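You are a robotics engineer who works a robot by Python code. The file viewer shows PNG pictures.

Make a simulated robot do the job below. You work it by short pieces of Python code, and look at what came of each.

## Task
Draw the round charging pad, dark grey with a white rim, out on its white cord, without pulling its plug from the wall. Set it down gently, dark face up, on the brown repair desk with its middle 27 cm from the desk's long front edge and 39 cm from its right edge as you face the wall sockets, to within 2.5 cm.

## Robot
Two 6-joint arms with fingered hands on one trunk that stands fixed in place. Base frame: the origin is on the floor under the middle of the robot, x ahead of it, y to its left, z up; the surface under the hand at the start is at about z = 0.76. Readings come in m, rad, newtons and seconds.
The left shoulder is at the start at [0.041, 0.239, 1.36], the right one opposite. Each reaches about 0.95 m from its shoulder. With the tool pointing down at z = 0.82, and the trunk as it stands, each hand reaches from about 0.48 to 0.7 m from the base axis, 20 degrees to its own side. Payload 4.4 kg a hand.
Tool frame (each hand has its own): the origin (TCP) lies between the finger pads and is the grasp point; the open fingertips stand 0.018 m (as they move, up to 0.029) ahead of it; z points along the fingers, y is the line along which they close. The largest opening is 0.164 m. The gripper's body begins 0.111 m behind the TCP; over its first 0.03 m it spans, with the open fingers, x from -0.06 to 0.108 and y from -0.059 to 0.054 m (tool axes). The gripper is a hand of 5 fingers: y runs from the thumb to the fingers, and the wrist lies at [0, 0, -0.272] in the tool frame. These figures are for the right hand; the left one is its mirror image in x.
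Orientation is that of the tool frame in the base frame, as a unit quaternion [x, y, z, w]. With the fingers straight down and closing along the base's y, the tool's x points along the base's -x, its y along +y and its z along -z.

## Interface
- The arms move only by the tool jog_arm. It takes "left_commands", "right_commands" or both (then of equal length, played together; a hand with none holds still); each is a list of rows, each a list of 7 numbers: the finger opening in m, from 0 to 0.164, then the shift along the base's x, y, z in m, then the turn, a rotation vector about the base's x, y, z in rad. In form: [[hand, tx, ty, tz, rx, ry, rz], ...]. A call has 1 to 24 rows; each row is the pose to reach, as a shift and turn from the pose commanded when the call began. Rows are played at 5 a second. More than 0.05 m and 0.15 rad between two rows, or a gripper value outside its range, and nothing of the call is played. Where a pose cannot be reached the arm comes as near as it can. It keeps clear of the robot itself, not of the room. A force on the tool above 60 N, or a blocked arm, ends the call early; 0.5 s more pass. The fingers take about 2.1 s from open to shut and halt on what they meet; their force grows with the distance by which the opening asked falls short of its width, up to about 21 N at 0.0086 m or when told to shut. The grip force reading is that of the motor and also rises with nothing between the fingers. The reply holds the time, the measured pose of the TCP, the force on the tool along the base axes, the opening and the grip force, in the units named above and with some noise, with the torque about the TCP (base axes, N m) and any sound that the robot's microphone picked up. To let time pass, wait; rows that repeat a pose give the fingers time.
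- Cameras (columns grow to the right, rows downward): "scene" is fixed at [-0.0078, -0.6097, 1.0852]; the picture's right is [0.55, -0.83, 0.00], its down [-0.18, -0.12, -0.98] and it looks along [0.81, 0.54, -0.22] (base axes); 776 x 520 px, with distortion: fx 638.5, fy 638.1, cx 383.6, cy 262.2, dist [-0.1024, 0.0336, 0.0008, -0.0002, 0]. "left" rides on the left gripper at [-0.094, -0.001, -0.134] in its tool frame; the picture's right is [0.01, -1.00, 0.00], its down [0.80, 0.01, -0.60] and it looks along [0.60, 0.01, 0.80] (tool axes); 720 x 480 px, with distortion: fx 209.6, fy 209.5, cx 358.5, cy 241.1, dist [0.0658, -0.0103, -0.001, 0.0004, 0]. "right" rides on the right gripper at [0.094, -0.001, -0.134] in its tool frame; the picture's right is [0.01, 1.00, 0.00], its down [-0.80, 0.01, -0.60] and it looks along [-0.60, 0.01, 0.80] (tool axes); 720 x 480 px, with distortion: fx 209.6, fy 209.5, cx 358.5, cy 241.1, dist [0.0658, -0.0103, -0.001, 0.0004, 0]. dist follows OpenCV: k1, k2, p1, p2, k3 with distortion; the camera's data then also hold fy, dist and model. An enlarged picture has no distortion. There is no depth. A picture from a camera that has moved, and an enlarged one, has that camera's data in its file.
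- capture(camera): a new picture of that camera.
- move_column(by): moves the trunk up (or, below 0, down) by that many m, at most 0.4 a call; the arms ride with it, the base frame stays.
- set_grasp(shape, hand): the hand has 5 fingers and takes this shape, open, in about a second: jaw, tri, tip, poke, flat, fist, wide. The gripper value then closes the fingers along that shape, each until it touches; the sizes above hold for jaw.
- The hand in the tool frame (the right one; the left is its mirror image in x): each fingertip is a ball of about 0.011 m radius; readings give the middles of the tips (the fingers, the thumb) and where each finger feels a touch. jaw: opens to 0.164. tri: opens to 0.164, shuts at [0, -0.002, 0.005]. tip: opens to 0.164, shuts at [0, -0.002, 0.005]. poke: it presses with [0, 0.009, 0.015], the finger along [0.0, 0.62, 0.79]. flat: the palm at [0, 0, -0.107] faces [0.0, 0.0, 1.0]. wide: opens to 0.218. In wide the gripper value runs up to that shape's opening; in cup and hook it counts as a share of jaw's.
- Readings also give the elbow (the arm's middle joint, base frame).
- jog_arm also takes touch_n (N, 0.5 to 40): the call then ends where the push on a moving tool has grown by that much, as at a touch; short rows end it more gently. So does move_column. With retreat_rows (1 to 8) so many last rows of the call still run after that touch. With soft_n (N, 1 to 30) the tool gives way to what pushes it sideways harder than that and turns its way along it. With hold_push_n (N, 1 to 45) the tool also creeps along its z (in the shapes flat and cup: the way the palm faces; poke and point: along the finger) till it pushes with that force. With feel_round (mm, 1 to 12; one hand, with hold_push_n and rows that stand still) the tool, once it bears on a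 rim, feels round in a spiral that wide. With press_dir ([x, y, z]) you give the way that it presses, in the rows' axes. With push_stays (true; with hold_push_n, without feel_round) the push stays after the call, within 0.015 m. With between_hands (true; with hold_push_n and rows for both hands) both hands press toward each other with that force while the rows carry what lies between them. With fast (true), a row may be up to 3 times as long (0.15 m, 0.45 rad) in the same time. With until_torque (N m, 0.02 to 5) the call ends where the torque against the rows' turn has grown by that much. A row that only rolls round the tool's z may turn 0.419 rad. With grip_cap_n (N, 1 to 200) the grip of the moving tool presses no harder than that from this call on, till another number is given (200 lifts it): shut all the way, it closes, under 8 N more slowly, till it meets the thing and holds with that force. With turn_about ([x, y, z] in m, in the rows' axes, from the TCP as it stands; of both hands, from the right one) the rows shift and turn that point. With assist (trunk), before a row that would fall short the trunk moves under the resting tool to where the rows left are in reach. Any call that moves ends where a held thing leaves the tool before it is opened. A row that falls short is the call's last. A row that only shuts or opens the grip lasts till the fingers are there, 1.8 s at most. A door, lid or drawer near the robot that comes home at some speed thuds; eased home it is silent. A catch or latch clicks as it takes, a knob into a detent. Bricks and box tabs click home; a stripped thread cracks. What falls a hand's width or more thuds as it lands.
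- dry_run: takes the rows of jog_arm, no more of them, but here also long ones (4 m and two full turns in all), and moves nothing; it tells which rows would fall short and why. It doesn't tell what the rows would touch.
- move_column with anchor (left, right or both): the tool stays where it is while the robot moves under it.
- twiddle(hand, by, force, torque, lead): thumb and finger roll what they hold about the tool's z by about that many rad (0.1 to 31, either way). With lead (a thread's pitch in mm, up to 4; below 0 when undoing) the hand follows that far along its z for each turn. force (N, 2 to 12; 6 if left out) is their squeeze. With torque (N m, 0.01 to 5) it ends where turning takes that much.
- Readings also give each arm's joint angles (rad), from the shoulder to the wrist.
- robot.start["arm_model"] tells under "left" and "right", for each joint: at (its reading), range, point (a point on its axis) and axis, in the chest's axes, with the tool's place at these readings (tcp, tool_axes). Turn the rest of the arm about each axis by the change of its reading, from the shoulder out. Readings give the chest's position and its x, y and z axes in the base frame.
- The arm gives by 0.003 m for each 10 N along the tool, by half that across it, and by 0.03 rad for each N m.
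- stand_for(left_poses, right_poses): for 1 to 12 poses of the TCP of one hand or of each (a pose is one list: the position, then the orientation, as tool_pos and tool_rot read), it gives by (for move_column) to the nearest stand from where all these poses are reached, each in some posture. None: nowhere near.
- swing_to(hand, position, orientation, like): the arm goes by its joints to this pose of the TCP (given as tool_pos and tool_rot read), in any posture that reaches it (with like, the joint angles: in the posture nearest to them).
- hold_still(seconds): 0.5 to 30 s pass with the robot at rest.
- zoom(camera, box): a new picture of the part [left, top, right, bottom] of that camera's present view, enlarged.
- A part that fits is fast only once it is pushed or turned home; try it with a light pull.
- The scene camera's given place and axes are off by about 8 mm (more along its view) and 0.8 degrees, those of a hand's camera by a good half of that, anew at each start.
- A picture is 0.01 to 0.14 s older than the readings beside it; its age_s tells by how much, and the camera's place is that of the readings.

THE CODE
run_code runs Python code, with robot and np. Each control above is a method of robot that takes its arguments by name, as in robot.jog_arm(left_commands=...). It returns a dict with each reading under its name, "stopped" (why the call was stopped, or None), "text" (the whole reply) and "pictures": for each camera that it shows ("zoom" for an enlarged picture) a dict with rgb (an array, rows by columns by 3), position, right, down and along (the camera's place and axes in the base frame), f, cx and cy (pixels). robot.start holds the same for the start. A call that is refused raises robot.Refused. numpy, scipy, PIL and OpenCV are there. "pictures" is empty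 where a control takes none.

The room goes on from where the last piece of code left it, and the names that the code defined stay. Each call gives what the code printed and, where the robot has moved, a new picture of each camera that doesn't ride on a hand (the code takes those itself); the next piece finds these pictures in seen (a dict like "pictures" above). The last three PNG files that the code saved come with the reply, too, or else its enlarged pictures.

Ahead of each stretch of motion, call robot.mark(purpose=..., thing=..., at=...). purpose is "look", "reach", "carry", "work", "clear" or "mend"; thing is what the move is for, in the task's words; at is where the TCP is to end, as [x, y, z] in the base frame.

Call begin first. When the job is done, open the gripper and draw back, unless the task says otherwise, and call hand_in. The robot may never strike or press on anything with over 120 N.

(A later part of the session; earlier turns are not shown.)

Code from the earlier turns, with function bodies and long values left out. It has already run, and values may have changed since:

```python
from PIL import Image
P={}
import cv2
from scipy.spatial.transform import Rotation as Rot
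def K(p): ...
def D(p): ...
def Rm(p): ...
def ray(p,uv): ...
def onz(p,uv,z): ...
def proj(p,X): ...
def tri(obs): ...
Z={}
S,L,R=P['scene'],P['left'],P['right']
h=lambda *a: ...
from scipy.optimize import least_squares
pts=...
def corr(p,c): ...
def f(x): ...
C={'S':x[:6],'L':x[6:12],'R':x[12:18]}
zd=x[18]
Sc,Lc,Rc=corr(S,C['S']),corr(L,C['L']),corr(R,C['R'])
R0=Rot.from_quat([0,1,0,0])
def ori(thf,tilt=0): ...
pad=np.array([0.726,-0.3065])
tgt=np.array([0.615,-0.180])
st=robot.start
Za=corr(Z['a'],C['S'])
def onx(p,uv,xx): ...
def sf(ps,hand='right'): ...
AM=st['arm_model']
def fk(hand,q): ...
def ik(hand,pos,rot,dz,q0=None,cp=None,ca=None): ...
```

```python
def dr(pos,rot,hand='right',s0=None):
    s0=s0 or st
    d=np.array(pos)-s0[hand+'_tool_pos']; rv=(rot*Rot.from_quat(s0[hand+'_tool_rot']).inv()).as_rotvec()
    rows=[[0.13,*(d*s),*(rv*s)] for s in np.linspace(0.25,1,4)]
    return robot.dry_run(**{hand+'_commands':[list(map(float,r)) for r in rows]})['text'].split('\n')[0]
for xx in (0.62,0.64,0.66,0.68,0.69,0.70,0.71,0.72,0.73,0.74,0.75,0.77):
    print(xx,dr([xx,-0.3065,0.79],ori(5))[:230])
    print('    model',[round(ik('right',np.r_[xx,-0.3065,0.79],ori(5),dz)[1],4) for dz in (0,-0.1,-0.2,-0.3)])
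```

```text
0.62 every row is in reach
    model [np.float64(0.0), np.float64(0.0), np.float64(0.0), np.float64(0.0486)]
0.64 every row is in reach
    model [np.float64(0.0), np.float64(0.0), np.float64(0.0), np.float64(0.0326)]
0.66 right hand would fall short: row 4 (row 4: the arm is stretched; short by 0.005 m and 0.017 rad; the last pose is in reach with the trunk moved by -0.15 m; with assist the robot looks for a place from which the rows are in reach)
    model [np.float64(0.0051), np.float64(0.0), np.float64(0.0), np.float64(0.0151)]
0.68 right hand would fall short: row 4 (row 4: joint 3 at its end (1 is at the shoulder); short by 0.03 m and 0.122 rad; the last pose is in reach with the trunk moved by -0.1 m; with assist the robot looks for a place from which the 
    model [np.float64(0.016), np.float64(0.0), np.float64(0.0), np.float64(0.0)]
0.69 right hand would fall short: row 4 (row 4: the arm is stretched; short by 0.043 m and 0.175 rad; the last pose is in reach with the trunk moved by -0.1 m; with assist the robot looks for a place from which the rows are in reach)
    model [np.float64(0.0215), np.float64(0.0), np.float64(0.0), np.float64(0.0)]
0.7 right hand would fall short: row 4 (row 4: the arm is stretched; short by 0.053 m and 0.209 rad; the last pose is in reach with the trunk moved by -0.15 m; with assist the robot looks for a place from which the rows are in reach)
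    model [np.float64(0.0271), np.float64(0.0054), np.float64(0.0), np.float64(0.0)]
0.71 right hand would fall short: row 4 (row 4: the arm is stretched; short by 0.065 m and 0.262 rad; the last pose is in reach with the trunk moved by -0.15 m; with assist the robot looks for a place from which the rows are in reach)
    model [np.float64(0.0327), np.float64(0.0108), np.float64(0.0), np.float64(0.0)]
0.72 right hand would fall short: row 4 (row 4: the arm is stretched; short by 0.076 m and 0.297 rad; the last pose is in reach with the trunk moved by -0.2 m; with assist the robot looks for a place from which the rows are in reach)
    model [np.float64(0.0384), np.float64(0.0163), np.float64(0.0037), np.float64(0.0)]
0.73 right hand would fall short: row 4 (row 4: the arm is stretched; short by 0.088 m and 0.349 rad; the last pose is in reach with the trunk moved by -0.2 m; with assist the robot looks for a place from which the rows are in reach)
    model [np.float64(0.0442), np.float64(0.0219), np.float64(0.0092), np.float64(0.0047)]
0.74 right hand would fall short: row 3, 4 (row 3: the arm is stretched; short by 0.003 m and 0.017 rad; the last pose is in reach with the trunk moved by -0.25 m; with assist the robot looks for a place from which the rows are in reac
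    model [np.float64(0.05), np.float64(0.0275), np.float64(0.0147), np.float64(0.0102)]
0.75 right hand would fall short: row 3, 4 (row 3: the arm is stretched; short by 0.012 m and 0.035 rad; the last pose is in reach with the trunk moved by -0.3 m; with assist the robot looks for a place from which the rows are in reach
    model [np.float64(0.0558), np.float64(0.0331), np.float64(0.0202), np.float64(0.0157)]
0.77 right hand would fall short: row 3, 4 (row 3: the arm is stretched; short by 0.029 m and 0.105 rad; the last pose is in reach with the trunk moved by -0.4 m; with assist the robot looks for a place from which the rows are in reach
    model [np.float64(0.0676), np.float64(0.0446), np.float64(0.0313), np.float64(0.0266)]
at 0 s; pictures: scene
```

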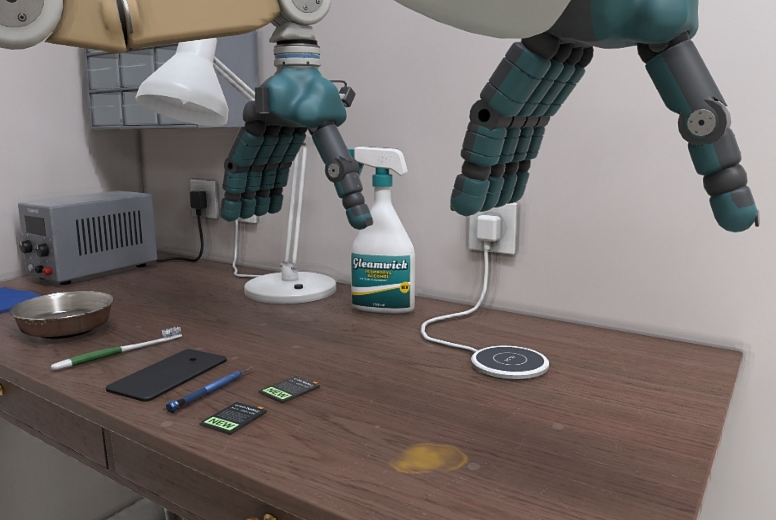

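```python
for n,c,b in [('j','left',[260,270,440,400]),('k','right',[400,0,640,80]),('l','scene',[100,20,440,330])]:
    r=robot.zoom(camera=c,box=b); Z[n]=r['pictures']['zoom']
    Image.fromarray(Z[n]['rgb']).save(f'z{n}.png')
print('lamp base',onz(Sc,[h(490,580),h(580,606),h(672,575)],zd))
print('bowl',onz(Sc,[h(120,660)],zd))
for y in (0.1,0.2,0.3,0.4):
    d=ray(Sc,h(365,215))[0];o=Sc['position'];print('shade on ray',o+d*(y-o[1])/d[1])
d=ray(Sc,h(760,295))[0];print('bottle top',o+d*(0.85-o[0])/d[0])
```

```text
lamp base [[0.8072 0.2665 0.7622]
 [0.7885 0.1347 0.7622]
 [0.9154 0.1306 0.7622]]
bowl [[0.4743 0.3413 0.7622]]
shade on ray [0.554 0.1   1.099]
shade on ray [0.6347 0.2    1.1013]
shade on ray [0.7155 0.3    1.1037]
shade on ray [0.7962 0.4    1.1061]
bottle top [ 0.85   -0.0187  1.0339]
at 0 s; pictures: zj.png, zk.png, zl.png
```

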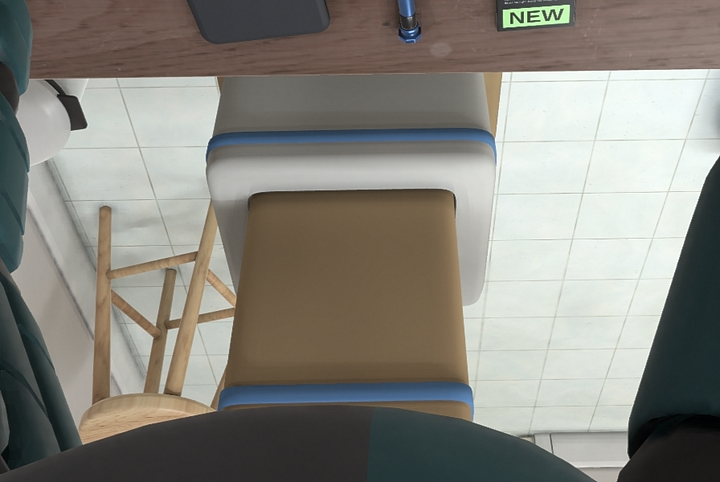

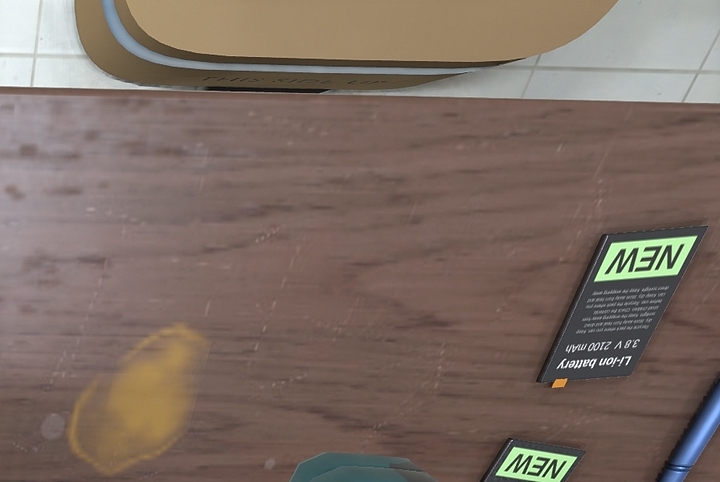

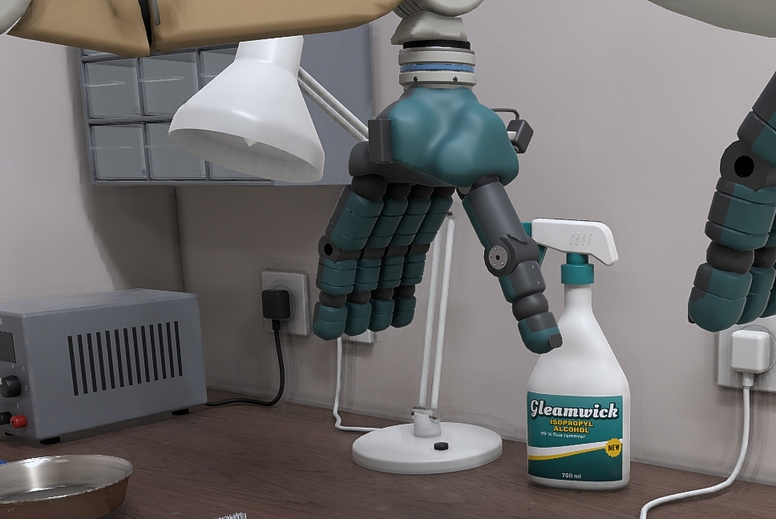

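```python
for n,c,b in [('m','scene',[220,190,370,310]),('n','scene',[120,20,290,140])]:
    r=robot.zoom(camera=c,box=b); Z[n]=r['pictures']['zoom']
    Image.fromarray(Z[n]['rgb']).save(f'z{n}.png')
r=robot.zoom(camera='left',box=[0,0,240,120]); Z['o']=r['pictures']['zoom'];Image.fromarray(Z['o']['rgb']).save('zo.png')
```

```text
at 0 s; pictures: zm.png, zn.png, zo.png
```

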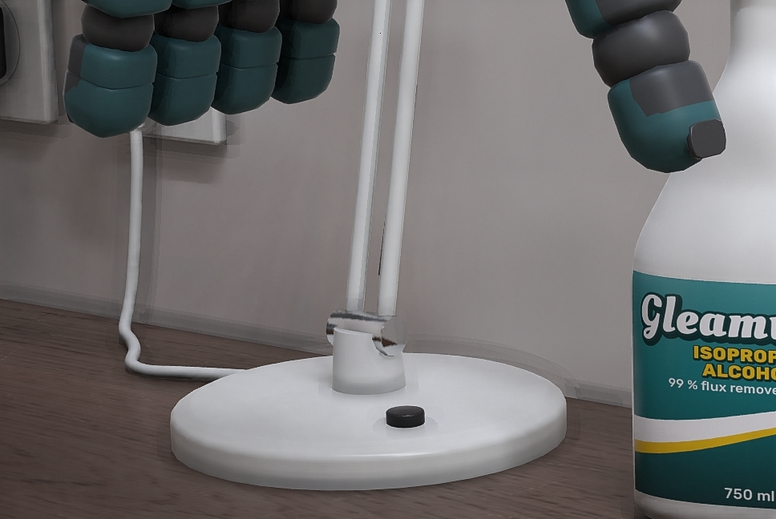

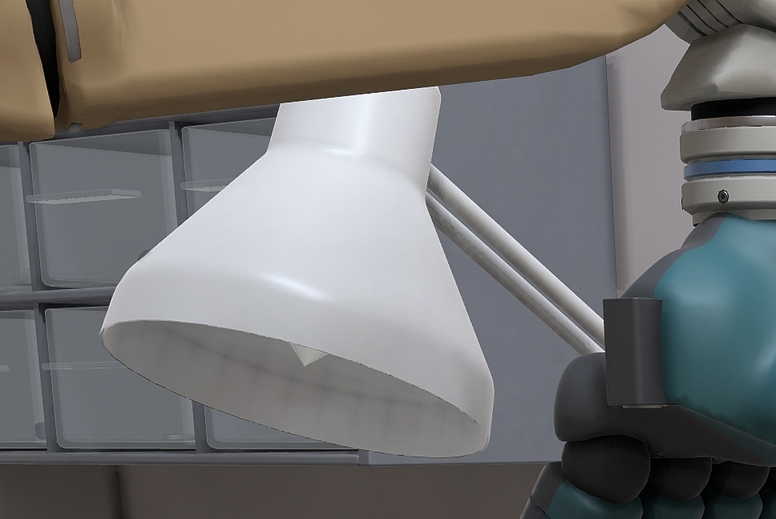

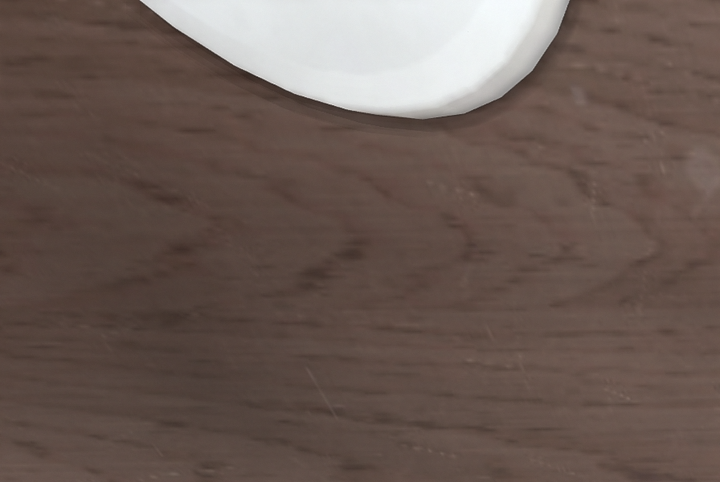

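```python
def sm(s): return s*s*(3-2*s)
def fl(rows): return [list(map(float,r)) for r in rows]
def rows_to(s0,hand,pos,rot,w1,n,w0=None,lag=None,ease=True):
    p0=np.array(s0[hand+'_tool_pos']);r0=Rot.from_quat(s0[hand+'_tool_rot'])
    d=np.array(pos)-p0;rv=(rot*r0.inv()).as_rotvec();w0=min(0.164,s0[hand+'_width']) if w0 is None else w0
    out=[]
    for i in range(1,n+1):
        u=i/n; s=(0.5*sm(u)+0.5*u) if ease else u
        dd=d*s if lag is None else d*s**np.array(lag)
        out.append([w0+(w1-w0)*s,*dd,*(rv*s)])
    return fl(out)
Lpos=np.array([0.45,0.05,1.07])
for pit in (0.5,0.6,0.7,0.8):
    Lrot=Rot.from_rotvec([0,-pit,0])*R0
    print(pit,ik('left',Lpos,Lrot,0))
Rrot=ori(5,0.033)
print(Rrot.as_matrix())
print(ik('right',np.array([0.705,-0.308,1.07]),Rrot,0))
```

```text
0.5 (array([ 0.3618, -0.4014,  2.1969, -0.3208, -2.0071,  1.4661]), np.float64(0.06888596697999133), np.float64(0.14114133555503183))
0.6 (array([ 0.3415, -0.4014,  2.2666, -0.2987, -2.0071,  1.4365]), np.float64(0.06749707991191531), np.float64(0.1685393649437905))
0.7 (array([ 0.3221, -0.4014,  2.3343, -0.2749, -2.0071,  1.408 ]), np.float64(0.06915915950118041), np.float64(0.20452135873929853))
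0.8 (array([ 0.2369, -0.4014,  2.3946, -0.2055, -1.9062,  1.366 ]), np.float64(0.07599607757796843), np.float64(0.22964294965688586))
[[-0.0872  0.9957 -0.0329]
 [ 0.9962  0.0871 -0.0029]
 [ 0.     -0.033  -0.9995]]
(array([ 1.2944,  0.3923,  0.4555,  0.3267, -1.7959, -0.115 ]), np.float64(3.8388840885309976e-14), np.float64(5.440246838978265e-14))
at 0 s; pictures: none, as the robot has not moved
```

```python
from scipy.optimize import minimize
idx=[0,1,3,4,5,6]
CP=np.array(st['chest position']);CA=np.array(st['chest axes']).T
def full(v): q=np.zeros(7);q[idx]=v;return q
def jpts(hand,q):
    m=AM[hand];T=np.eye(4);out=[]
    for i in range(7):
        a=np.array(m['axis'][i]);p=np.array(m['point'][i])
        out.append(CP+CA@(T[:3,:3]@p+T[:3,3]))
        if np.linalg.norm(a)<.1: continue
        Rr=Rot.from_rotvec(a/np.linalg.norm(a)*(q[i]-m['at'][i])).as_matrix()
        Ti=np.eye(4);Ti[:3,:3]=Rr;Ti[:3,3]=p-Rr@p;T=T@Ti
    return np.array(out)
def spheres(hand,v):
    q=full(v);J=jpts(hand,q);p,Rr=fk(hand,q);p=CP+CA@p;Rr=CA@Rr;sx=1 if hand=='right' else -1
    loc=[([0.043,0.093,0.007],.015),([-0.043,0.093,0.007],.015),([0,-0.096,0.003],.015),([0.04,0.075,-0.06],.025),([-0.04,0.075,-0.06],.025),([0,-0.07,-0.06],.025),([0,0,-0.14],.075),([0.094*sx,0,-0.134],.025),([0,0,-0.22],.045)]
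    S_=[(p+Rr@np.array(a),r) for a,r in loc]
    S_+=[(J[3]+(J[5]-J[3])*s,0.06) for s in np.linspace(0,1,5)]
    return np.array([a for a,_ in S_]),np.array([r for _,r in S_]),p,Rr
shade=np.array([[0.63,0.2,1.11],[0.65,0.2,1.19]]);shr=np.array([0.08,0.05])
vr=ik('right',np.r_[tgt,0.79],ori(-60,-0.033),-0.15)[0];Sr,rr,_,_=spheres('right',vr)
vr2=ik('right',np.r_[tgt,0.85],ori(-30,-0.033),-0.1)[0];Sr2,rr2,_,_=spheres('right',vr2);Sr=np.r_[Sr,Sr2];rr=np.r_[rr,rr2]
v0=np.array(AM['left']['at'])[idx];rg=np.array(AM['left']['range'])[idx]
def clr(A,ra,B,rb): return (np.linalg.norm(A[:,None]-B[None],axis=2)-ra[:,None]-rb[None]).min(1)
def cons(v):
    A,ra,p,Rr=spheres('left',v)
    c=[A[:,2]-ra-1.05, clr(A,ra,Sr,rr)-0.07]
    for dz in (0,0.1,0.2): c.append(clr(A-[0,0,dz],ra,shade,shr)-0.07)
    return np.concatenate(c)
for g in ([0.7,-0.2,1.8,0,-1.7,2.0],[0.6,0.1,1.9,0,-1.7,2.0],[1.5,-0.3,0.7,0,-1.7,2.0]):
    s=minimize(lambda v:((v-v0)**2*[3,3,1,.5,.5,.3]).sum(),g,constraints={'type':'ineq','fun':cons},bounds=list(zip(rg[:,0]+0.08,rg[:,1]-0.08)),method='SLSQP')
    A,ra,p,Rr=spheres('left',s.x);print(s.success,s.fun,s.x,p,Rr[:,2],(Rot.from_matrix(Rr)*R0.inv()).as_rotvec(),A[-1],A[-5])
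    print('  path shade',[round(clr(*spheres('left',v0+(s.x-v0)*u)[:2],shade,shr).min(),3) for u in np.linspace(0,1,9)])
```

```text
False 1.7761354268300003 [ 0.7 -0.2  1.8  0.  -1.7  2. ] [0.6545 0.0174 1.1322] [ 0.6356 -0.2776 -0.7203] [-0.3592 -0.6778  0.1435] [0.4817 0.0929 1.3281] [0.2571 0.1433 1.0946]
  path shade [np.float64(0.079), np.float64(0.076), np.float64(0.072), np.float64(0.063), np.float64(0.052), np.float64(0.039), np.float64(0.025), np.float64(0.012), np.float64(0.002)]
False 2.5570614265786613 [ 0.6  0.1  1.9 -0.  -1.7  2. ] [0.6661 0.2007 1.115 ] [ 0.7031  0.0149 -0.7108] [-0.0853 -0.7775  0.2475] [0.4749 0.1967 1.3083] [0.253  0.2537 1.0739]
  path shade [np.float64(0.079), np.float64(0.052), np.float64(0.023), np.float64(-0.006), np.float64(-0.033), np.float64(-0.058), np.float64(-0.074), np.float64(-0.063), np.float64(-0.039)]
True 0.21588200551973966 [ 1.2887 -0.124   0.9503 -0.1655 -1.4751  2.0327] [ 0.7996 -0.0175  1.208 ] [ 0.6721  0.0163 -0.7402] [ 0.0049 -0.7374  0.0336] [ 0.6169 -0.022   1.4093] [0.3592 0.1167 1.2615]
  path shade [np.float64(0.079), np.float64(0.068), np.float64(0.058), np.float64(0.053), np.float64(0.053), np.float64(0.058), np.float64(0.069), np.float64(0.084), np.float64(0.093)]
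at 0 s; pictures: none, as the robot has not moved
```

```python
obs=np.array([[0.63,0.2,1.11],[0.65,0.2,1.19],[0.85,-0.02,1.0],[0.85,-0.02,0.92],[0.85,-0.02,0.84],[0.75,0.2,1.12],[0.82,0.2,1.07],[0.87,0.2,1.0]]);obr=np.array([0.08,0.05,0.06,0.05,0.06,0.02,0.02,0.02])
def cons(v):
    A,ra,p,Rr=spheres('left',v)
    c=[A[:,2]-ra-1.05, clr(A,ra,Sr,rr)-0.06,0.86-A[:,0]-ra]
    for dz in (0,0.1,0.21): c.append(clr(A-[0,0,dz],ra,obs,obr)-0.06)
    return np.concatenate(c)
rng=np.random.default_rng(0);sols=[]
for t in range(25):
    g=np.clip(v0+rng.normal(size=6)*[0.6,0.3,0.8,0.8,0.5,0.3],rg[:,0]+.1,rg[:,1]-.1)
    s=minimize(lambda v:((v-v0)**2*[3,3,1,.5,.5,.3]).sum(),g,constraints={'type':'ineq','fun':cons},bounds=list(zip(rg[:,0]+0.08,rg[:,1]-0.08)),method='SLSQP',options={'maxiter':40})
    if cons(s.x).min()>-2e-3: sols.append((s.fun,s.x))
sols.sort(key=lambda a:a[0]);last=-1
for fv,v in sols:
    if fv-last<0.02: continue
    last=fv
    A,ra,p,Rr=spheres('left',v);print(round(fv,2),v,'tcp',p,'z',Rr[:,2],'rv',(Rot.from_matrix(Rr)*R0.inv()).as_rotvec(),'wr',A[-1],'el',A[-5])
    print('  path',[float(round(clr(*spheres('left',v0+(v-v0)*u)[:2],obs,obr).min(),3)) for u in np.linspace(0,1,9)])
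```

```text
0.23 [ 1.2958 -0.0915  0.998   0.0634 -1.7367  2.2898] tcp [ 0.7366 -0.0276  1.1876] z [ 0.4467 -0.0803 -0.891 ] rv [-0.1455 -0.4496  0.2649] wr [ 0.6151 -0.0058  1.4299] el [0.364  0.1264 1.2657]
  path [0.074, 0.07, 0.062, 0.057, 0.056, 0.058, 0.058, 0.062, 0.069]
0.38 [ 1.3611 -0.1973  1.12    0.1318 -1.4807  1.9951] tcp [ 0.7369 -0.1677  1.3128] z [ 0.6608 -0.3858 -0.6437] rv [-0.3642 -0.7931 -0.1832] wr [ 0.5572 -0.0628  1.4879] el [0.3519 0.0865 1.2805]
  path [0.074, 0.08, 0.059, 0.052, 0.069, 0.103, 0.136, 0.169, 0.205]
1.67 [ 1.0625  0.5289  0.6969 -0.1014 -1.3938  2.2232] tcp [0.7615 0.5489 1.0819] z [ 0.3161  0.5264 -0.7892] rv [ 0.4048 -0.5436  0.7507] wr [0.6755 0.4058 1.2965] el [0.355  0.3574 1.247 ]
  path [0.074, 0.022, -0.03, -0.067, -0.066, -0.027, 0.015, 0.063, 0.112]
7.86 [ 1.1008  0.9451  1.3872  0.2716  0.1881 -0.2852] tcp [0.6309 0.3881 1.8155] z [ 0.4307 -0.2275  0.8733] rv [-2.7509  1.2134  0.7799] wr [0.5138 0.4499 1.5779] el [0.3058 0.4718 1.3254]
  path [0.074, 0.022, -0.007, 0.031, 0.085, 0.151, 0.212, 0.272, 0.331]
44.49 [2.8871 2.4856 2.4333 2.7823 1.9271 2.922 ] tcp [-0.417   0.5067  1.2975] z [-0.6161  0.6529 -0.4405] rv [ 1.2538 -0.2036  1.6186] wr [-0.2495  0.3292  1.4173] el [-0.0549  0.5621  1.2933]
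  path [0.074, 0.119, 0.243, 0.373, 0.505, 0.614, 0.676, 0.689, 0.656]
at 0 s; pictures: none, as the robot has not moved
```

```python
def spheresC(hand,v):
    A,ra,p,Rr=spheres(hand,v)
    for i,a in enumerate([[0.043,0.025,0.012],[-0.043,0.025,0.012],[0,-0.028,0.008],[0.04,0.045,-0.05],[-0.04,0.045,-0.05],[0,-0.045,-0.05]]): A[i]=p+Rr@np.array(a)
    return A,ra,p,Rr
for Lp,pit in [([0.64,0.0,1.11],0.5),([0.62,0.01,1.11],0.45),([0.64,0.01,1.13],0.45),([0.60,0.02,1.10],0.45)]:
    Lrot=Rot.from_rotvec([0,-pit,0])*R0
    v,e1,e2=ik('left',np.array(Lp),Lrot,0);A,ra,p,Rr=spheresC('left',v)
    print(Lp,pit,v,round(e1,4),'right',clr(A,ra,Sr,rr).min().round(3),'obs',[float(clr(A-[0,0,dz],ra,obs,obr).min().round(3)) for dz in (0,.1,.2)],[float(clr(A+[0.025,0,-dz],ra,obs,obr).min().round(3)) for dz in (.1,.2)],'low',(A[:,2]-ra).min().round(3))
Lpos=np.array([0.62,0.01,1.11]);Lrot=Rot.from_rotvec([0,-0.45,0])*R0
Rrot=ori(5,-0.033);Rpos=np.array([0.705,-0.308,1.07])
rl=rows_to(st,'left',Lpos,Lrot,0.03,13,lag=[1,2,1]);rr_=rows_to(st,'right',Rpos,Rrot,0.135,13)
print(np.abs(np.diff(np.array(rr_)[:,6])).max())
print(robot.dry_run(left_commands=rl,right_commands=rr_)['text'])
```

```text
[0.64, 0.0, 1.11] 0.5 [ 0.8663 -0.3297  1.5466 -0.3501 -1.8783  1.8201] 0.0 right 0.032 obs [0.059, 0.054, 0.067] [0.049, 0.062] low 1.064
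[0.62, 0.01, 1.11] 0.45 [ 0.8527 -0.3253  1.5989 -0.3409 -1.9629  1.8015] 0.0 right 0.048 obs [0.053, 0.045, 0.061] [0.042, 0.054] low 1.065
[0.64, 0.01, 1.13] 0.45 [ 0.9405 -0.2622  1.5202 -0.2572 -1.9716  1.8536] 0.0 right 0.049 obs [0.055, 0.043, 0.049] [0.042, 0.044] low 1.085
[0.6, 0.02, 1.1] 0.45 [ 0.7767 -0.366   1.6916 -0.4021 -1.9752  1.7398] 0.0 right 0.064 obs [0.041, 0.039, 0.063] [0.037, 0.054] low 1.055
0.1424642885819789
left hand would fall short: row 2, 3, 4, 5, 6, 7, 8, 9, 10, 11, 12, 13 (row 2: the arm would meet the robot's body; short by 0.013 m and 0.035 rad; no clear posture reaches the last pose from here; it does with the tool turned by [-0.227, 0.0, -0.122] rad about the base axes; with assist the robot looks for a place from which the rows are in reach)
right hand would fall short: row 2, 3, 4, 5, 6, 7, 8, 9, 10, 11, 12, 13 (row 2: joint 5 at its end (1 is at the shoulder); short by 0.019 m and 0.087 rad; another posture of the arm reaches the last pose; with assist the robot looks for a place from which the rows are in reach)
left fingertips at the last pose, as now bent (base frame): [[0.658, 0.105, 1.125], [0.632, 0.105, 1.113], [0.607, 0.105, 1.1], [0.581, 0.105, 1.088], [0.618, -0.085, 1.11]]
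right fingertips at the last pose, as now bent (base frame): [[0.792, -0.256, 1.068], [0.794, -0.285, 1.068], [0.797, -0.313, 1.068], [0.799, -0.342, 1.068], [0.607, -0.316, 1.065]]
at 0 s; pictures: scene
```

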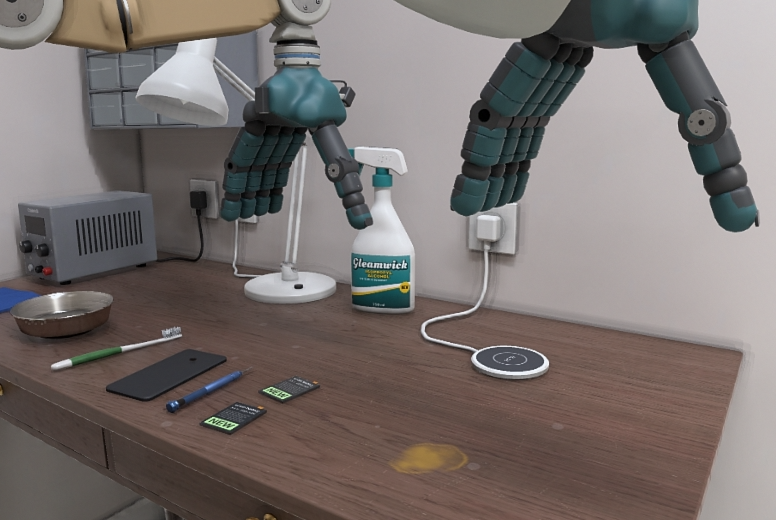

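```python
def cons2(u):
    v,m=u[:6],u[6]
    A,ra,p,Rr=spheresC('left',v)
    c=[A[:,2]-ra-1.07, clr(A,ra,Sr,rr)-m-0.01,0.78-A[:,0]-ra,[v[1]+0.17-0.25*max(0,1.13-v[0])]]
    for dz in (0,0.07,0.14,0.21): c.append(clr(A+[0.1*dz,0,-dz],ra,obs,obr)-m)
    return np.concatenate(c)
for w in (0.01,0.03,0.08):
  best=None
  for t in range(5):
    g=np.r_[np.clip(np.array([1.2,-0.12,1.1,0,-1.8,2.0])+rng.normal(size=6)*0.15*(t>0),rg[:,0]+.1,rg[:,1]-.1),0.03]
    s=minimize(lambda u:10*(w*((u[:6]-v0)**2*[3,3,1,.5,.5,.3]).sum()-u[6]),g,constraints={'type':'ineq','fun':cons2},bounds=list(zip(rg[:,0]+0.08,rg[:,1]-0.08))+[(0,0.1)],method='SLSQP',options={'maxiter':50})
    if cons2(s.x).min()>-2e-3 and (best is None or s.fun<best.fun): best=s
  v=best.x[:6];A,ra,p,Rr=spheresC('left',v);print(w,best.x,'tcp',p,'z',Rr[:,2],'wr',A[-1],'el',A[-5])
  print('  path',[float(round(clr(*spheresC('left',v0+(v-v0)*u)[:2],obs,obr).min(),3)) for u in np.linspace(0,1,9)])
```

```text
0.01 [ 1.4121 -0.17    1.2579 -0.0781 -1.7165  1.9621  0.1   ] tcp [ 0.7245 -0.0904  1.3715] z [ 0.7486 -0.1535 -0.6449] wr [ 0.5209 -0.0487  1.5469] el [0.3579 0.0899 1.2985]
  path [0.074, 0.073, 0.059, 0.074, 0.112, 0.15, 0.17, 0.194, 0.209]
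0.03 [ 1.4126 -0.17    1.2571 -0.0782 -1.7169  1.9618  0.1   ] tcp [ 0.7245 -0.0904  1.3715] z [ 0.7483 -0.153  -0.6454] wr [ 0.521  -0.0489  1.547 ] el [0.358  0.0899 1.2986]
  path [0.074, 0.073, 0.059, 0.074, 0.112, 0.15, 0.17, 0.194, 0.209]
0.08 [ 1.2791 -0.1119  0.99   -0.0715 -1.9271  2.2044  0.0508] tcp [0.698  0.0163 1.1592] z [ 0.3079  0.1087 -0.9451] wr [ 0.6143 -0.0133  1.4163] el [0.3602 0.1216 1.259 ]
  path [0.074, 0.075, 0.074, 0.074, 0.067, 0.063, 0.062, 0.065, 0.071]
at 0 s; pictures: none, as the robot has not moved
```

```python
def rows_joint(hand,va,vb,w0,w1,n,cp=None,ca=None):
    ca=CA if ca is None else np.array(ca).T
    pa,Ra=fk(hand,full(va));out=[]
    for i in range(1,n+1):
        u=i/n;s=0.4*sm(u)+0.6*u
        p,Rr=fk(hand,full(va+(vb-va)*s))
        out.append([w0+(w1-w0)*s,*(ca@(p-pa)),*(ca@Rot.from_matrix(Rr@Ra.T).as_rotvec())])
    return fl(out)
vL=np.array([1.27,-0.11,1.0,-0.07,-1.90,2.15])
vR0=np.array(AM['right']['at'])[idx]
vR=ik('right',Rpos,Rrot,0)[0]
rl=rows_joint('left',v0,vL,0.164,0.03,13);rr_=rows_joint('right',vR0,vR,0.164,0.135,13)
print(np.array(rl)[-1]);print(np.array(rr_))
print(robot.dry_run(left_commands=rl,right_commands=rr_)['text'])
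A,ra,p,Rr=spheresC('left',vL);print(p,clr(A,ra,Sr,rr).min(),[clr(A+[0.1*dz,0,-dz],ra,obs,obr).min() for dz in (0,.1,.2)])
```

```text
[ 0.03    0.0744  0.0489  0.1984  0.0659 -0.3406  0.1863]
[[ 0.1625  0.0179  0.0014  0.0012  0.011  -0.0163 -0.0971]
 [ 0.1606  0.0392  0.0042  0.0027  0.0255 -0.0322 -0.2137]
 [ 0.1584  0.0626  0.009   0.0045  0.0425 -0.0451 -0.3443]
 [ 0.156   0.0871  0.0164  0.0066  0.0605 -0.0531 -0.4835]
 [ 0.1535  0.1116  0.0266  0.0091  0.0773 -0.0552 -0.6262]
 [ 0.1508  0.1351  0.0398  0.0121  0.0906 -0.0519 -0.7678]
 [ 0.1482  0.157   0.0558  0.0157  0.0985 -0.0443 -0.9045]
 [ 0.1455  0.1764  0.0739  0.02    0.0998 -0.0346 -1.0331]
 [ 0.143   0.1929  0.0933  0.0248  0.0943 -0.0251 -1.1511]
 [ 0.1406  0.2063  0.113   0.0301  0.0829 -0.0179 -1.2564]
 [ 0.1384  0.2167  0.1318  0.0355  0.0674 -0.0143 -1.3477]
 [ 0.1365  0.2243  0.1487  0.0408  0.0502 -0.0144 -1.4239]
 [ 0.135   0.2294  0.1627  0.0454  0.0339 -0.0172 -1.4839]]
every row is in reach
left fingertips at the last pose, as now bent (base frame): [[0.732, 0.113, 1.167], [0.705, 0.107, 1.157], [0.679, 0.103, 1.147], [0.653, 0.097, 1.137], [0.729, -0.081, 1.149]]
right fingertips at the last pose, as now bent (base frame): [[0.8, -0.259, 1.062], [0.802, -0.288, 1.062], [0.805, -0.316, 1.062], [0.807, -0.345, 1.061], [0.615, -0.319, 1.058]]
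[0.7044 0.0152 1.1589] 0.061910693650314305 [np.float64(0.06917106532053773), np.float64(0.049914872239098504), np.float64(0.041469659894239744)]
at 0 s; pictures: scene
```

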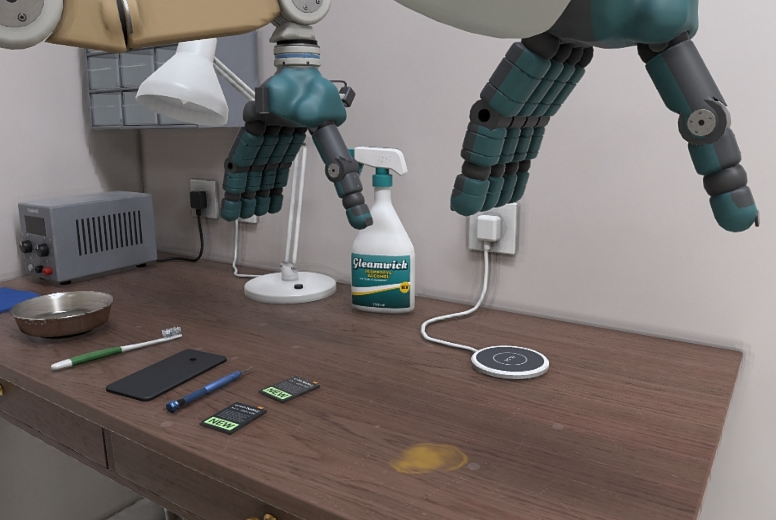

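```python
robot.mark(purpose='reach',thing='round charging pad',at=[0.713,-0.311,0.863])
r1=robot.jog_arm(left_commands=rl,right_commands=rr_)
print(r1['text'])
ok=r1['stopped'] is None and r1['left_tool_pos'][2]>1.13 and r1['right_tool_pos'][2]>1.05
if ok:
    P['r1']=robot.capture(camera='right')['pictures']['right']
    r2=robot.move_column(by=-0.2)
    print(r2['text'])
for c in ('right','left'):
    P[c+'2']=p=robot.capture(camera=c)['pictures'][c]
    Image.fromarray(p['rgb']).resize((1440,960),Image.LANCZOS).save(f'{c}2.png')
```

```text
time_s: 3.1
left_tool_pos: [0.7107, 0.0124, 1.1548]
left_tool_rot: [-0.096, 0.98, 0.031, 0.171]
left_ft_force: [1.3, 0.0, -0.5]
left_wrist_torque: [0.01, 0.02, 0.02]
left_width: 0.0363
left_gripper_force: 3.9
left_shape: jaw
left_fingertips: [[-0.0437, 0.0273, 0.0057], [-0.0141, 0.0285, 0.0061], [0.014, 0.0287, 0.0052], [0.0429, 0.0278, 0.0068], [0.0005, -0.0331, 0.0027]]
left_joint angles: [1.262, -0.117, 0.0, 1.03, -0.079, -1.918, 2.154]
left_elbow: [0.3593, 0.1226, 1.2534]
right_tool_pos: [0.7136, -0.311, 1.0644]
right_tool_rot: [0.676, 0.737, 0.014, 0.01]
right_ft_force: [0.4, -0.2, -0.4]
right_wrist_torque: [-0.01, 0.05, 0.03]
right_width: 0.1366
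right_gripper_force: 8.0
right_shape: jaw
right_fingertips: [[0.0436, 0.0791, 0.0069], [0.0139, 0.0787, 0.0069], [-0.0138, 0.0787, 0.0074], [-0.0428, 0.0791, 0.0074], [0.0001, -0.0793, 0.0043]]
right_joint angles: [1.157, 0.407, 0.0, 0.747, 0.368, -1.869, -0.061]
right_elbow: [0.3773, -0.3091, 1.2623]
left joints allow a turn about the tool's z of: [5.061, -0.698]
right joints allow a turn about the tool's z of: [2.967, -2.793]
trunk travel left (down, up): [-0.6, 0.142]
chest position: [0.0136, -0.0031, 1.3471]
chest axes: [[0.9999, 0.0, -0.0133], [0.0, 1.0, 0.0016], [0.0133, -0.0016, 0.9999]]
time_s: 6.4
left_tool_pos: [0.7104, 0.0121, 0.9548]
left_tool_rot: [-0.097, 0.98, 0.032, 0.171]
left_ft_force: [-0.1, 0.1, 0.0]
left_wrist_torque: [0.0, -0.02, 0.0]
left_width: 0.0304
left_gripper_force: 0.0
left_shape: jaw
left_fingertips: [[-0.043, 0.0253, 0.006], [-0.0137, 0.0255, 0.0059], [0.014, 0.0264, 0.0058], [0.0423, 0.0263, 0.0056], [0.0002, -0.0285, 0.0028]]
left_joint angles: [1.276, -0.117, 0.0, 1.11, -0.099, -1.963, 2.147]
left_elbow: [0.3682, 0.1187, 1.0387]
right_tool_pos: [0.7132, -0.3119, 0.8641]
right_tool_rot: [0.675, 0.737, 0.015, 0.009]
right_ft_force: [-0.1, -0.6, -0.3]
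right_wrist_torque: [0.01, -0.02, 0.01]
right_width: 0.1357
right_gripper_force: 0.0
right_shape: jaw
right_fingertips: [[0.0436, 0.0791, 0.0069], [0.0139, 0.0787, 0.0069], [-0.0138, 0.0787, 0.0074], [-0.0428, 0.0791, 0.0074], [0.0002, -0.0815, 0.0023]]
right_joint angles: [1.15, 0.431, 0.0, 0.867, 0.394, -1.927, -0.035]
right_elbow: [0.3822, -0.3168, 1.0459]
trunk travel left (down, up): [-0.4, 0.342]
chest position: [0.0246, -0.0033, 1.1465]
chest axes: [[0.998, 0.0001, -0.0639], [0.0, 1.0, 0.002], [0.0639, -0.002, 0.998]]
at 6 s; pictures: scene, right2.png, left2.png
```

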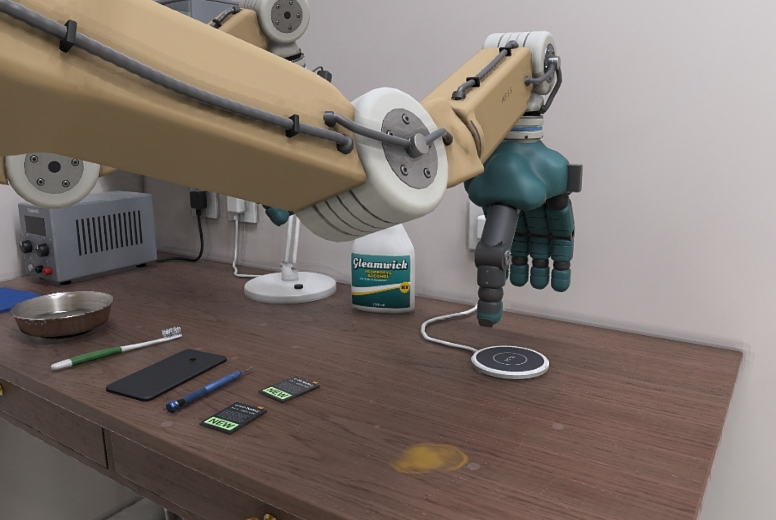

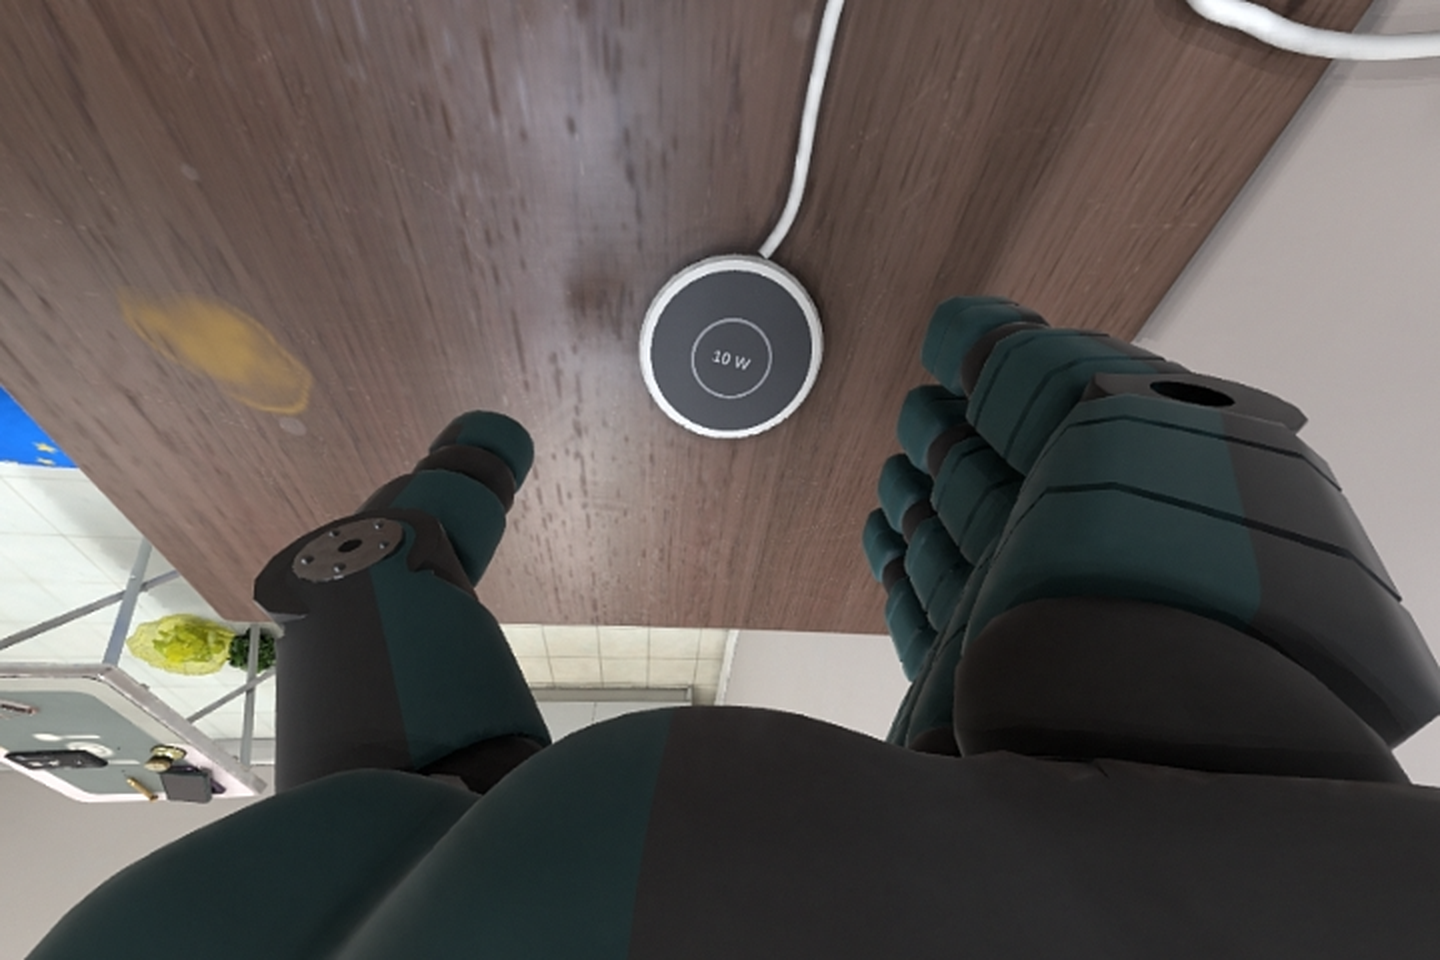

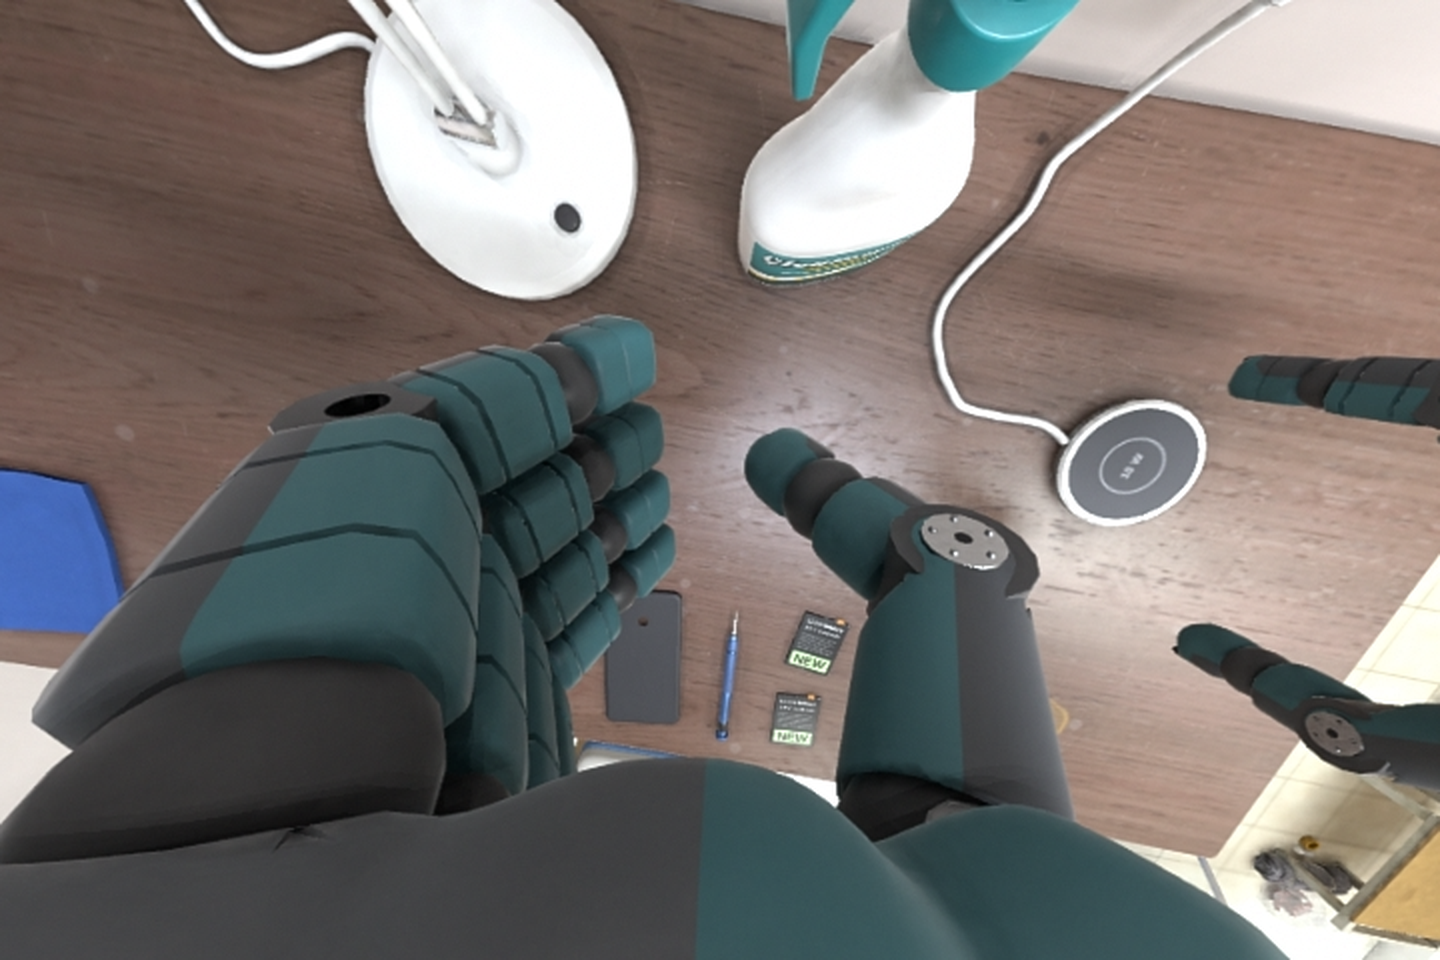

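```python
for n,c,b in [('p','right',[300,110,430,230]),('q','left',[500,180,620,280]),('r','left',[440,0,680,240])]:
    r=robot.zoom(camera=c,box=b); Z[n]=r['pictures']['zoom']
    Image.fromarray(Z[n]['rgb']).save(f'z{n}.png')
def darkdisc(p,seed,thr=None):
    g=cv2.cvtColor(p['rgb'],cv2.COLOR_RGB2GRAY);g=cv2.GaussianBlur(g,(3,3),0)
    m=(g<(thr or 165)).astype(np.uint8)
    n,lab=cv2.connectedComponents(m,connectivity=4)
    mm=(lab==lab[seed[1],seed[0]]).astype(np.uint8)
    c=max(cv2.findContours(mm,cv2.RETR_EXTERNAL,cv2.CHAIN_APPROX_NONE)[0],key=cv2.contourArea)[:,0].astype(float)
    return c
def circ(Q):
    A=np.c_[2*Q[:,:2],np.ones(len(Q))];s=np.linalg.lstsq(A,(Q[:,:2]**2).sum(1),rcond=None)[0]
    r=np.sqrt(s[2]+s[0]**2+s[1]**2);return s[:2],r,np.std(np.linalg.norm(Q[:,:2]-s[:2],axis=1))
print(Rot.from_quat(r2['right_tool_rot']).as_matrix())
```

```text
[[-0.0878  0.9956  0.0335]
 [ 0.9961  0.0875  0.01  ]
 [ 0.007   0.0343 -0.9994]]
at 6 s; pictures: zp.png, zq.png, zr.png
```

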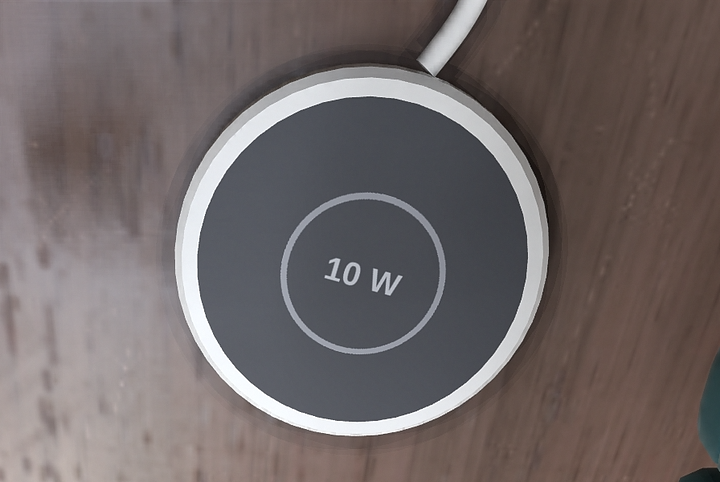

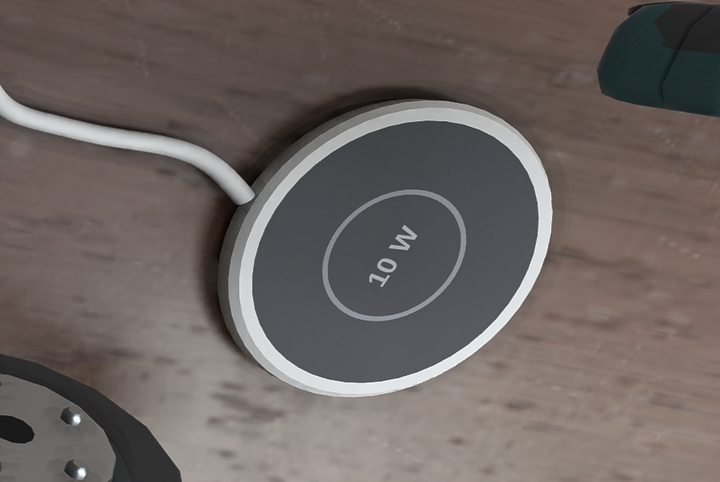

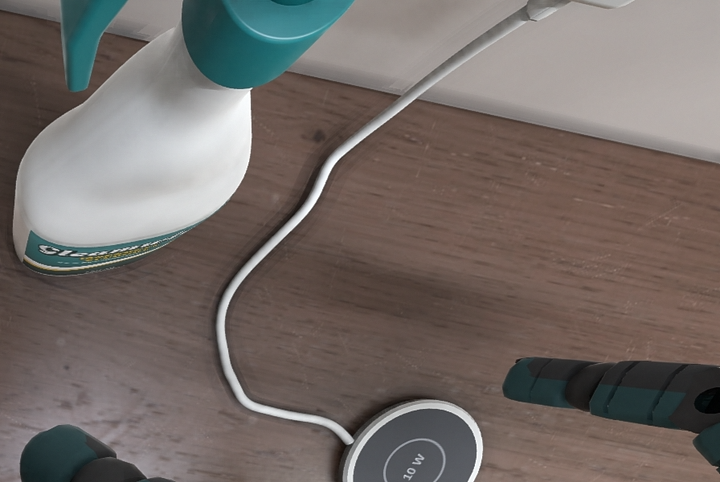

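```python
# second fit: hand-camera errors fixed in the camera frame
def corrH(p,c):
    q=dict(p);M=Rm(p);Rr=Rot.from_rotvec(M@c[3:])
    q['position']=np.array(p['position'])+M@c[:3]
    for k in ('right','down','along'): q[k]=Rr.apply(p[k])
    return q
L2,R2=P['left2'],P['right2']
pts['pad'][1].extend([('R',Z['p'],(363,276)),('L',Z['q'],(394,257))])
pts['tab1'][1].append(('L',L2,h(812,696)));pts['tab2'][1].append(('L',L2,h(841,622)))
pts['hole'][1].append(('L',L2,h(643,622)));pts['sp1'][1].append(('L',L2,h(734,748)))
pts['sp4'][1].append(('R',R2,h(292,426)))
pts['exit']=(None,[('R',Z['p'],(428,69)),('L',Z['q'],(245,197)),('S',Z['a'],(356,402))])
pts['plug']=(None,[('L',Z['r'],(527,14)),('S',Z['a'],(378,165))])
names=list(pts)
x0=np.r_[np.zeros(18),0.762,np.concatenate([tri([(p,uv) for _,p,uv in pts[n][1]])[0] for n in names])]
def f(x):
    C={'S':x[:6],'L':x[6:12],'R':x[12:18]};r=[]
    r+=list(C['S'][:3]/0.006)+list(C['S'][3:]/0.009)
    for k in 'LR': r+=list(C[k][:3]/0.003)+list(C[k][3:]/0.006)
    for i,n in enumerate(names):
        Xp=x[19+3*i:22+3*i]
        if pts[n][0] is not None: r.append((Xp[2]-x[18]-pts[n][0])/0.001)
        for k,p,uv in pts[n][1]:
            sig=(2 if p['f']>640 else 0.7)*(3 if n in('fr','br','exit','plug') else 1)
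            r+=list((proj(corrH(p,C[k]),Xp)[0]-uv)/sig)
    return np.array(r)
sol=least_squares(f,x0);x=sol.x;cov=np.linalg.inv(sol.jac.T@sol.jac)
print(sol.cost,x[:18].reshape(3,6),'desk',x[18],cov[18,18]**.5)
W={n:x[19+3*i:22+3*i] for i,n in enumerate(names)}
for n in ('pad','exit','plug','fr','br','tab2'):print(n,W[n])
C={'S':x[:6],'L':x[6:12],'R':x[12:18]};zd=x[18]
for k,n,seed in [('R','p',(363,150)),('L','q',(400,160))]:
    c=darkdisc(Z[n],seed,140);print(n,circ(onz(corrH(Z[n],C[k]),c,W['pad'][2])))
print('outer',circ(onz(corrH(Z['p'],C['R']),[(175,255),(549,245),(363,66),(230,120),(495,118)],W['pad'][2]-0.002)))
cord=onz(corrH(Z['r'],C['L']),[(352,441),(335,427),(310,418),(275,412),(248,404),(230,370),(221,325),(230,290),(265,250),(305,210),(328,165)],zd+0.003)
print(cord,np.linalg.norm(np.diff(cord,axis=0),axis=1).sum(),np.linalg.norm(cord[-1]-W['plug']))
z=zd-0.002
print('R front',onz(corrH(R,C['R']),[h(590,51),h(800,57),h(1000,57),h(1200,55),h(1430,50)],z)[:,0])
print('R right',onz(corrH(R,C['R']),[h(571,70),h(597,260),h(620,410),h(646,610)],z)[:,1])
print('R2 right',onz(corrH(R2,C['R']),[h(240,621),h(520,624),h(880,634)],z))
print('R2 front',onz(corrH(R2,C['R']),[h(5,390),h(80,470),h(215,612)],z))
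print('L2 front',onz(corrH(L2,C['L']),[h(10,662),h(600,742),h(820,777),h(1200,855)],z))
```

```text
16.835536202517577 [[-0.0065  0.0059  0.0027 -0.0016 -0.0037  0.0052]
 [ 0.0042  0.0016  0.0043  0.0067  0.0038  0.0111]
 [ 0.0015  0.0035  0.0067 -0.0014  0.0026 -0.0013]] desk 0.762649567455142 0.002621767511396672
pad [ 0.7246 -0.3079  0.7737]
exit [ 0.7339 -0.2579  0.7698]
plug [ 0.9231 -0.1801  0.8669]
fr [ 0.3487 -0.5659  0.7605]
br [ 0.9487 -0.5688  0.7617]
tab2 [ 0.5398 -0.1351  0.7666]
p (array([ 0.7246, -0.3077]), np.float64(0.04329572991861268), np.float64(8.010144540784911e-05))
q (array([ 0.7243, -0.3084]), np.float64(0.04352624411806966), np.float64(0.0001204578016746797))
outer (array([ 0.7245, -0.3076]), np.float64(0.04942426576999679), np.float64(0.0002476442437756825))
[[ 0.7341 -0.2624  0.7656]
 [ 0.7418 -0.2459  0.7656]
 [ 0.7448 -0.2252  0.7656]
 [ 0.7443 -0.1983  0.7656]
 [ 0.7463 -0.1767  0.7656]
 [ 0.7674 -0.1557  0.7656]
 [ 0.796  -0.1393  0.7656]
 [ 0.8192 -0.138   0.7656]
 [ 0.8474 -0.1528  0.7656]
 [ 0.8749 -0.1702  0.7656]
 [ 0.9018 -0.175   0.7656]] 0.26547864620100653 0.10354286589614206
R front [0.3484 0.3487 0.3496 0.351  0.3497]
R right [-0.5666 -0.5687 -0.5681 -0.5705]
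R2 right [[ 0.358  -0.5679  0.7606]
 [ 0.5686 -0.5688  0.7606]
 [ 0.9011 -0.5677  0.7606]]
R2 front [[ 0.3487 -0.3692  0.7606]
 [ 0.3481 -0.4203  0.7606]
 [ 0.3468 -0.5565  0.7606]]
L2 front [[ 0.348   0.6228  0.7606]
 [ 0.3479  0.0698  0.7606]
 [ 0.352  -0.1628  0.7606]
 [ 0.3516 -0.5521  0.7606]]
at 6 s; pictures: none, as the robot has not moved
```

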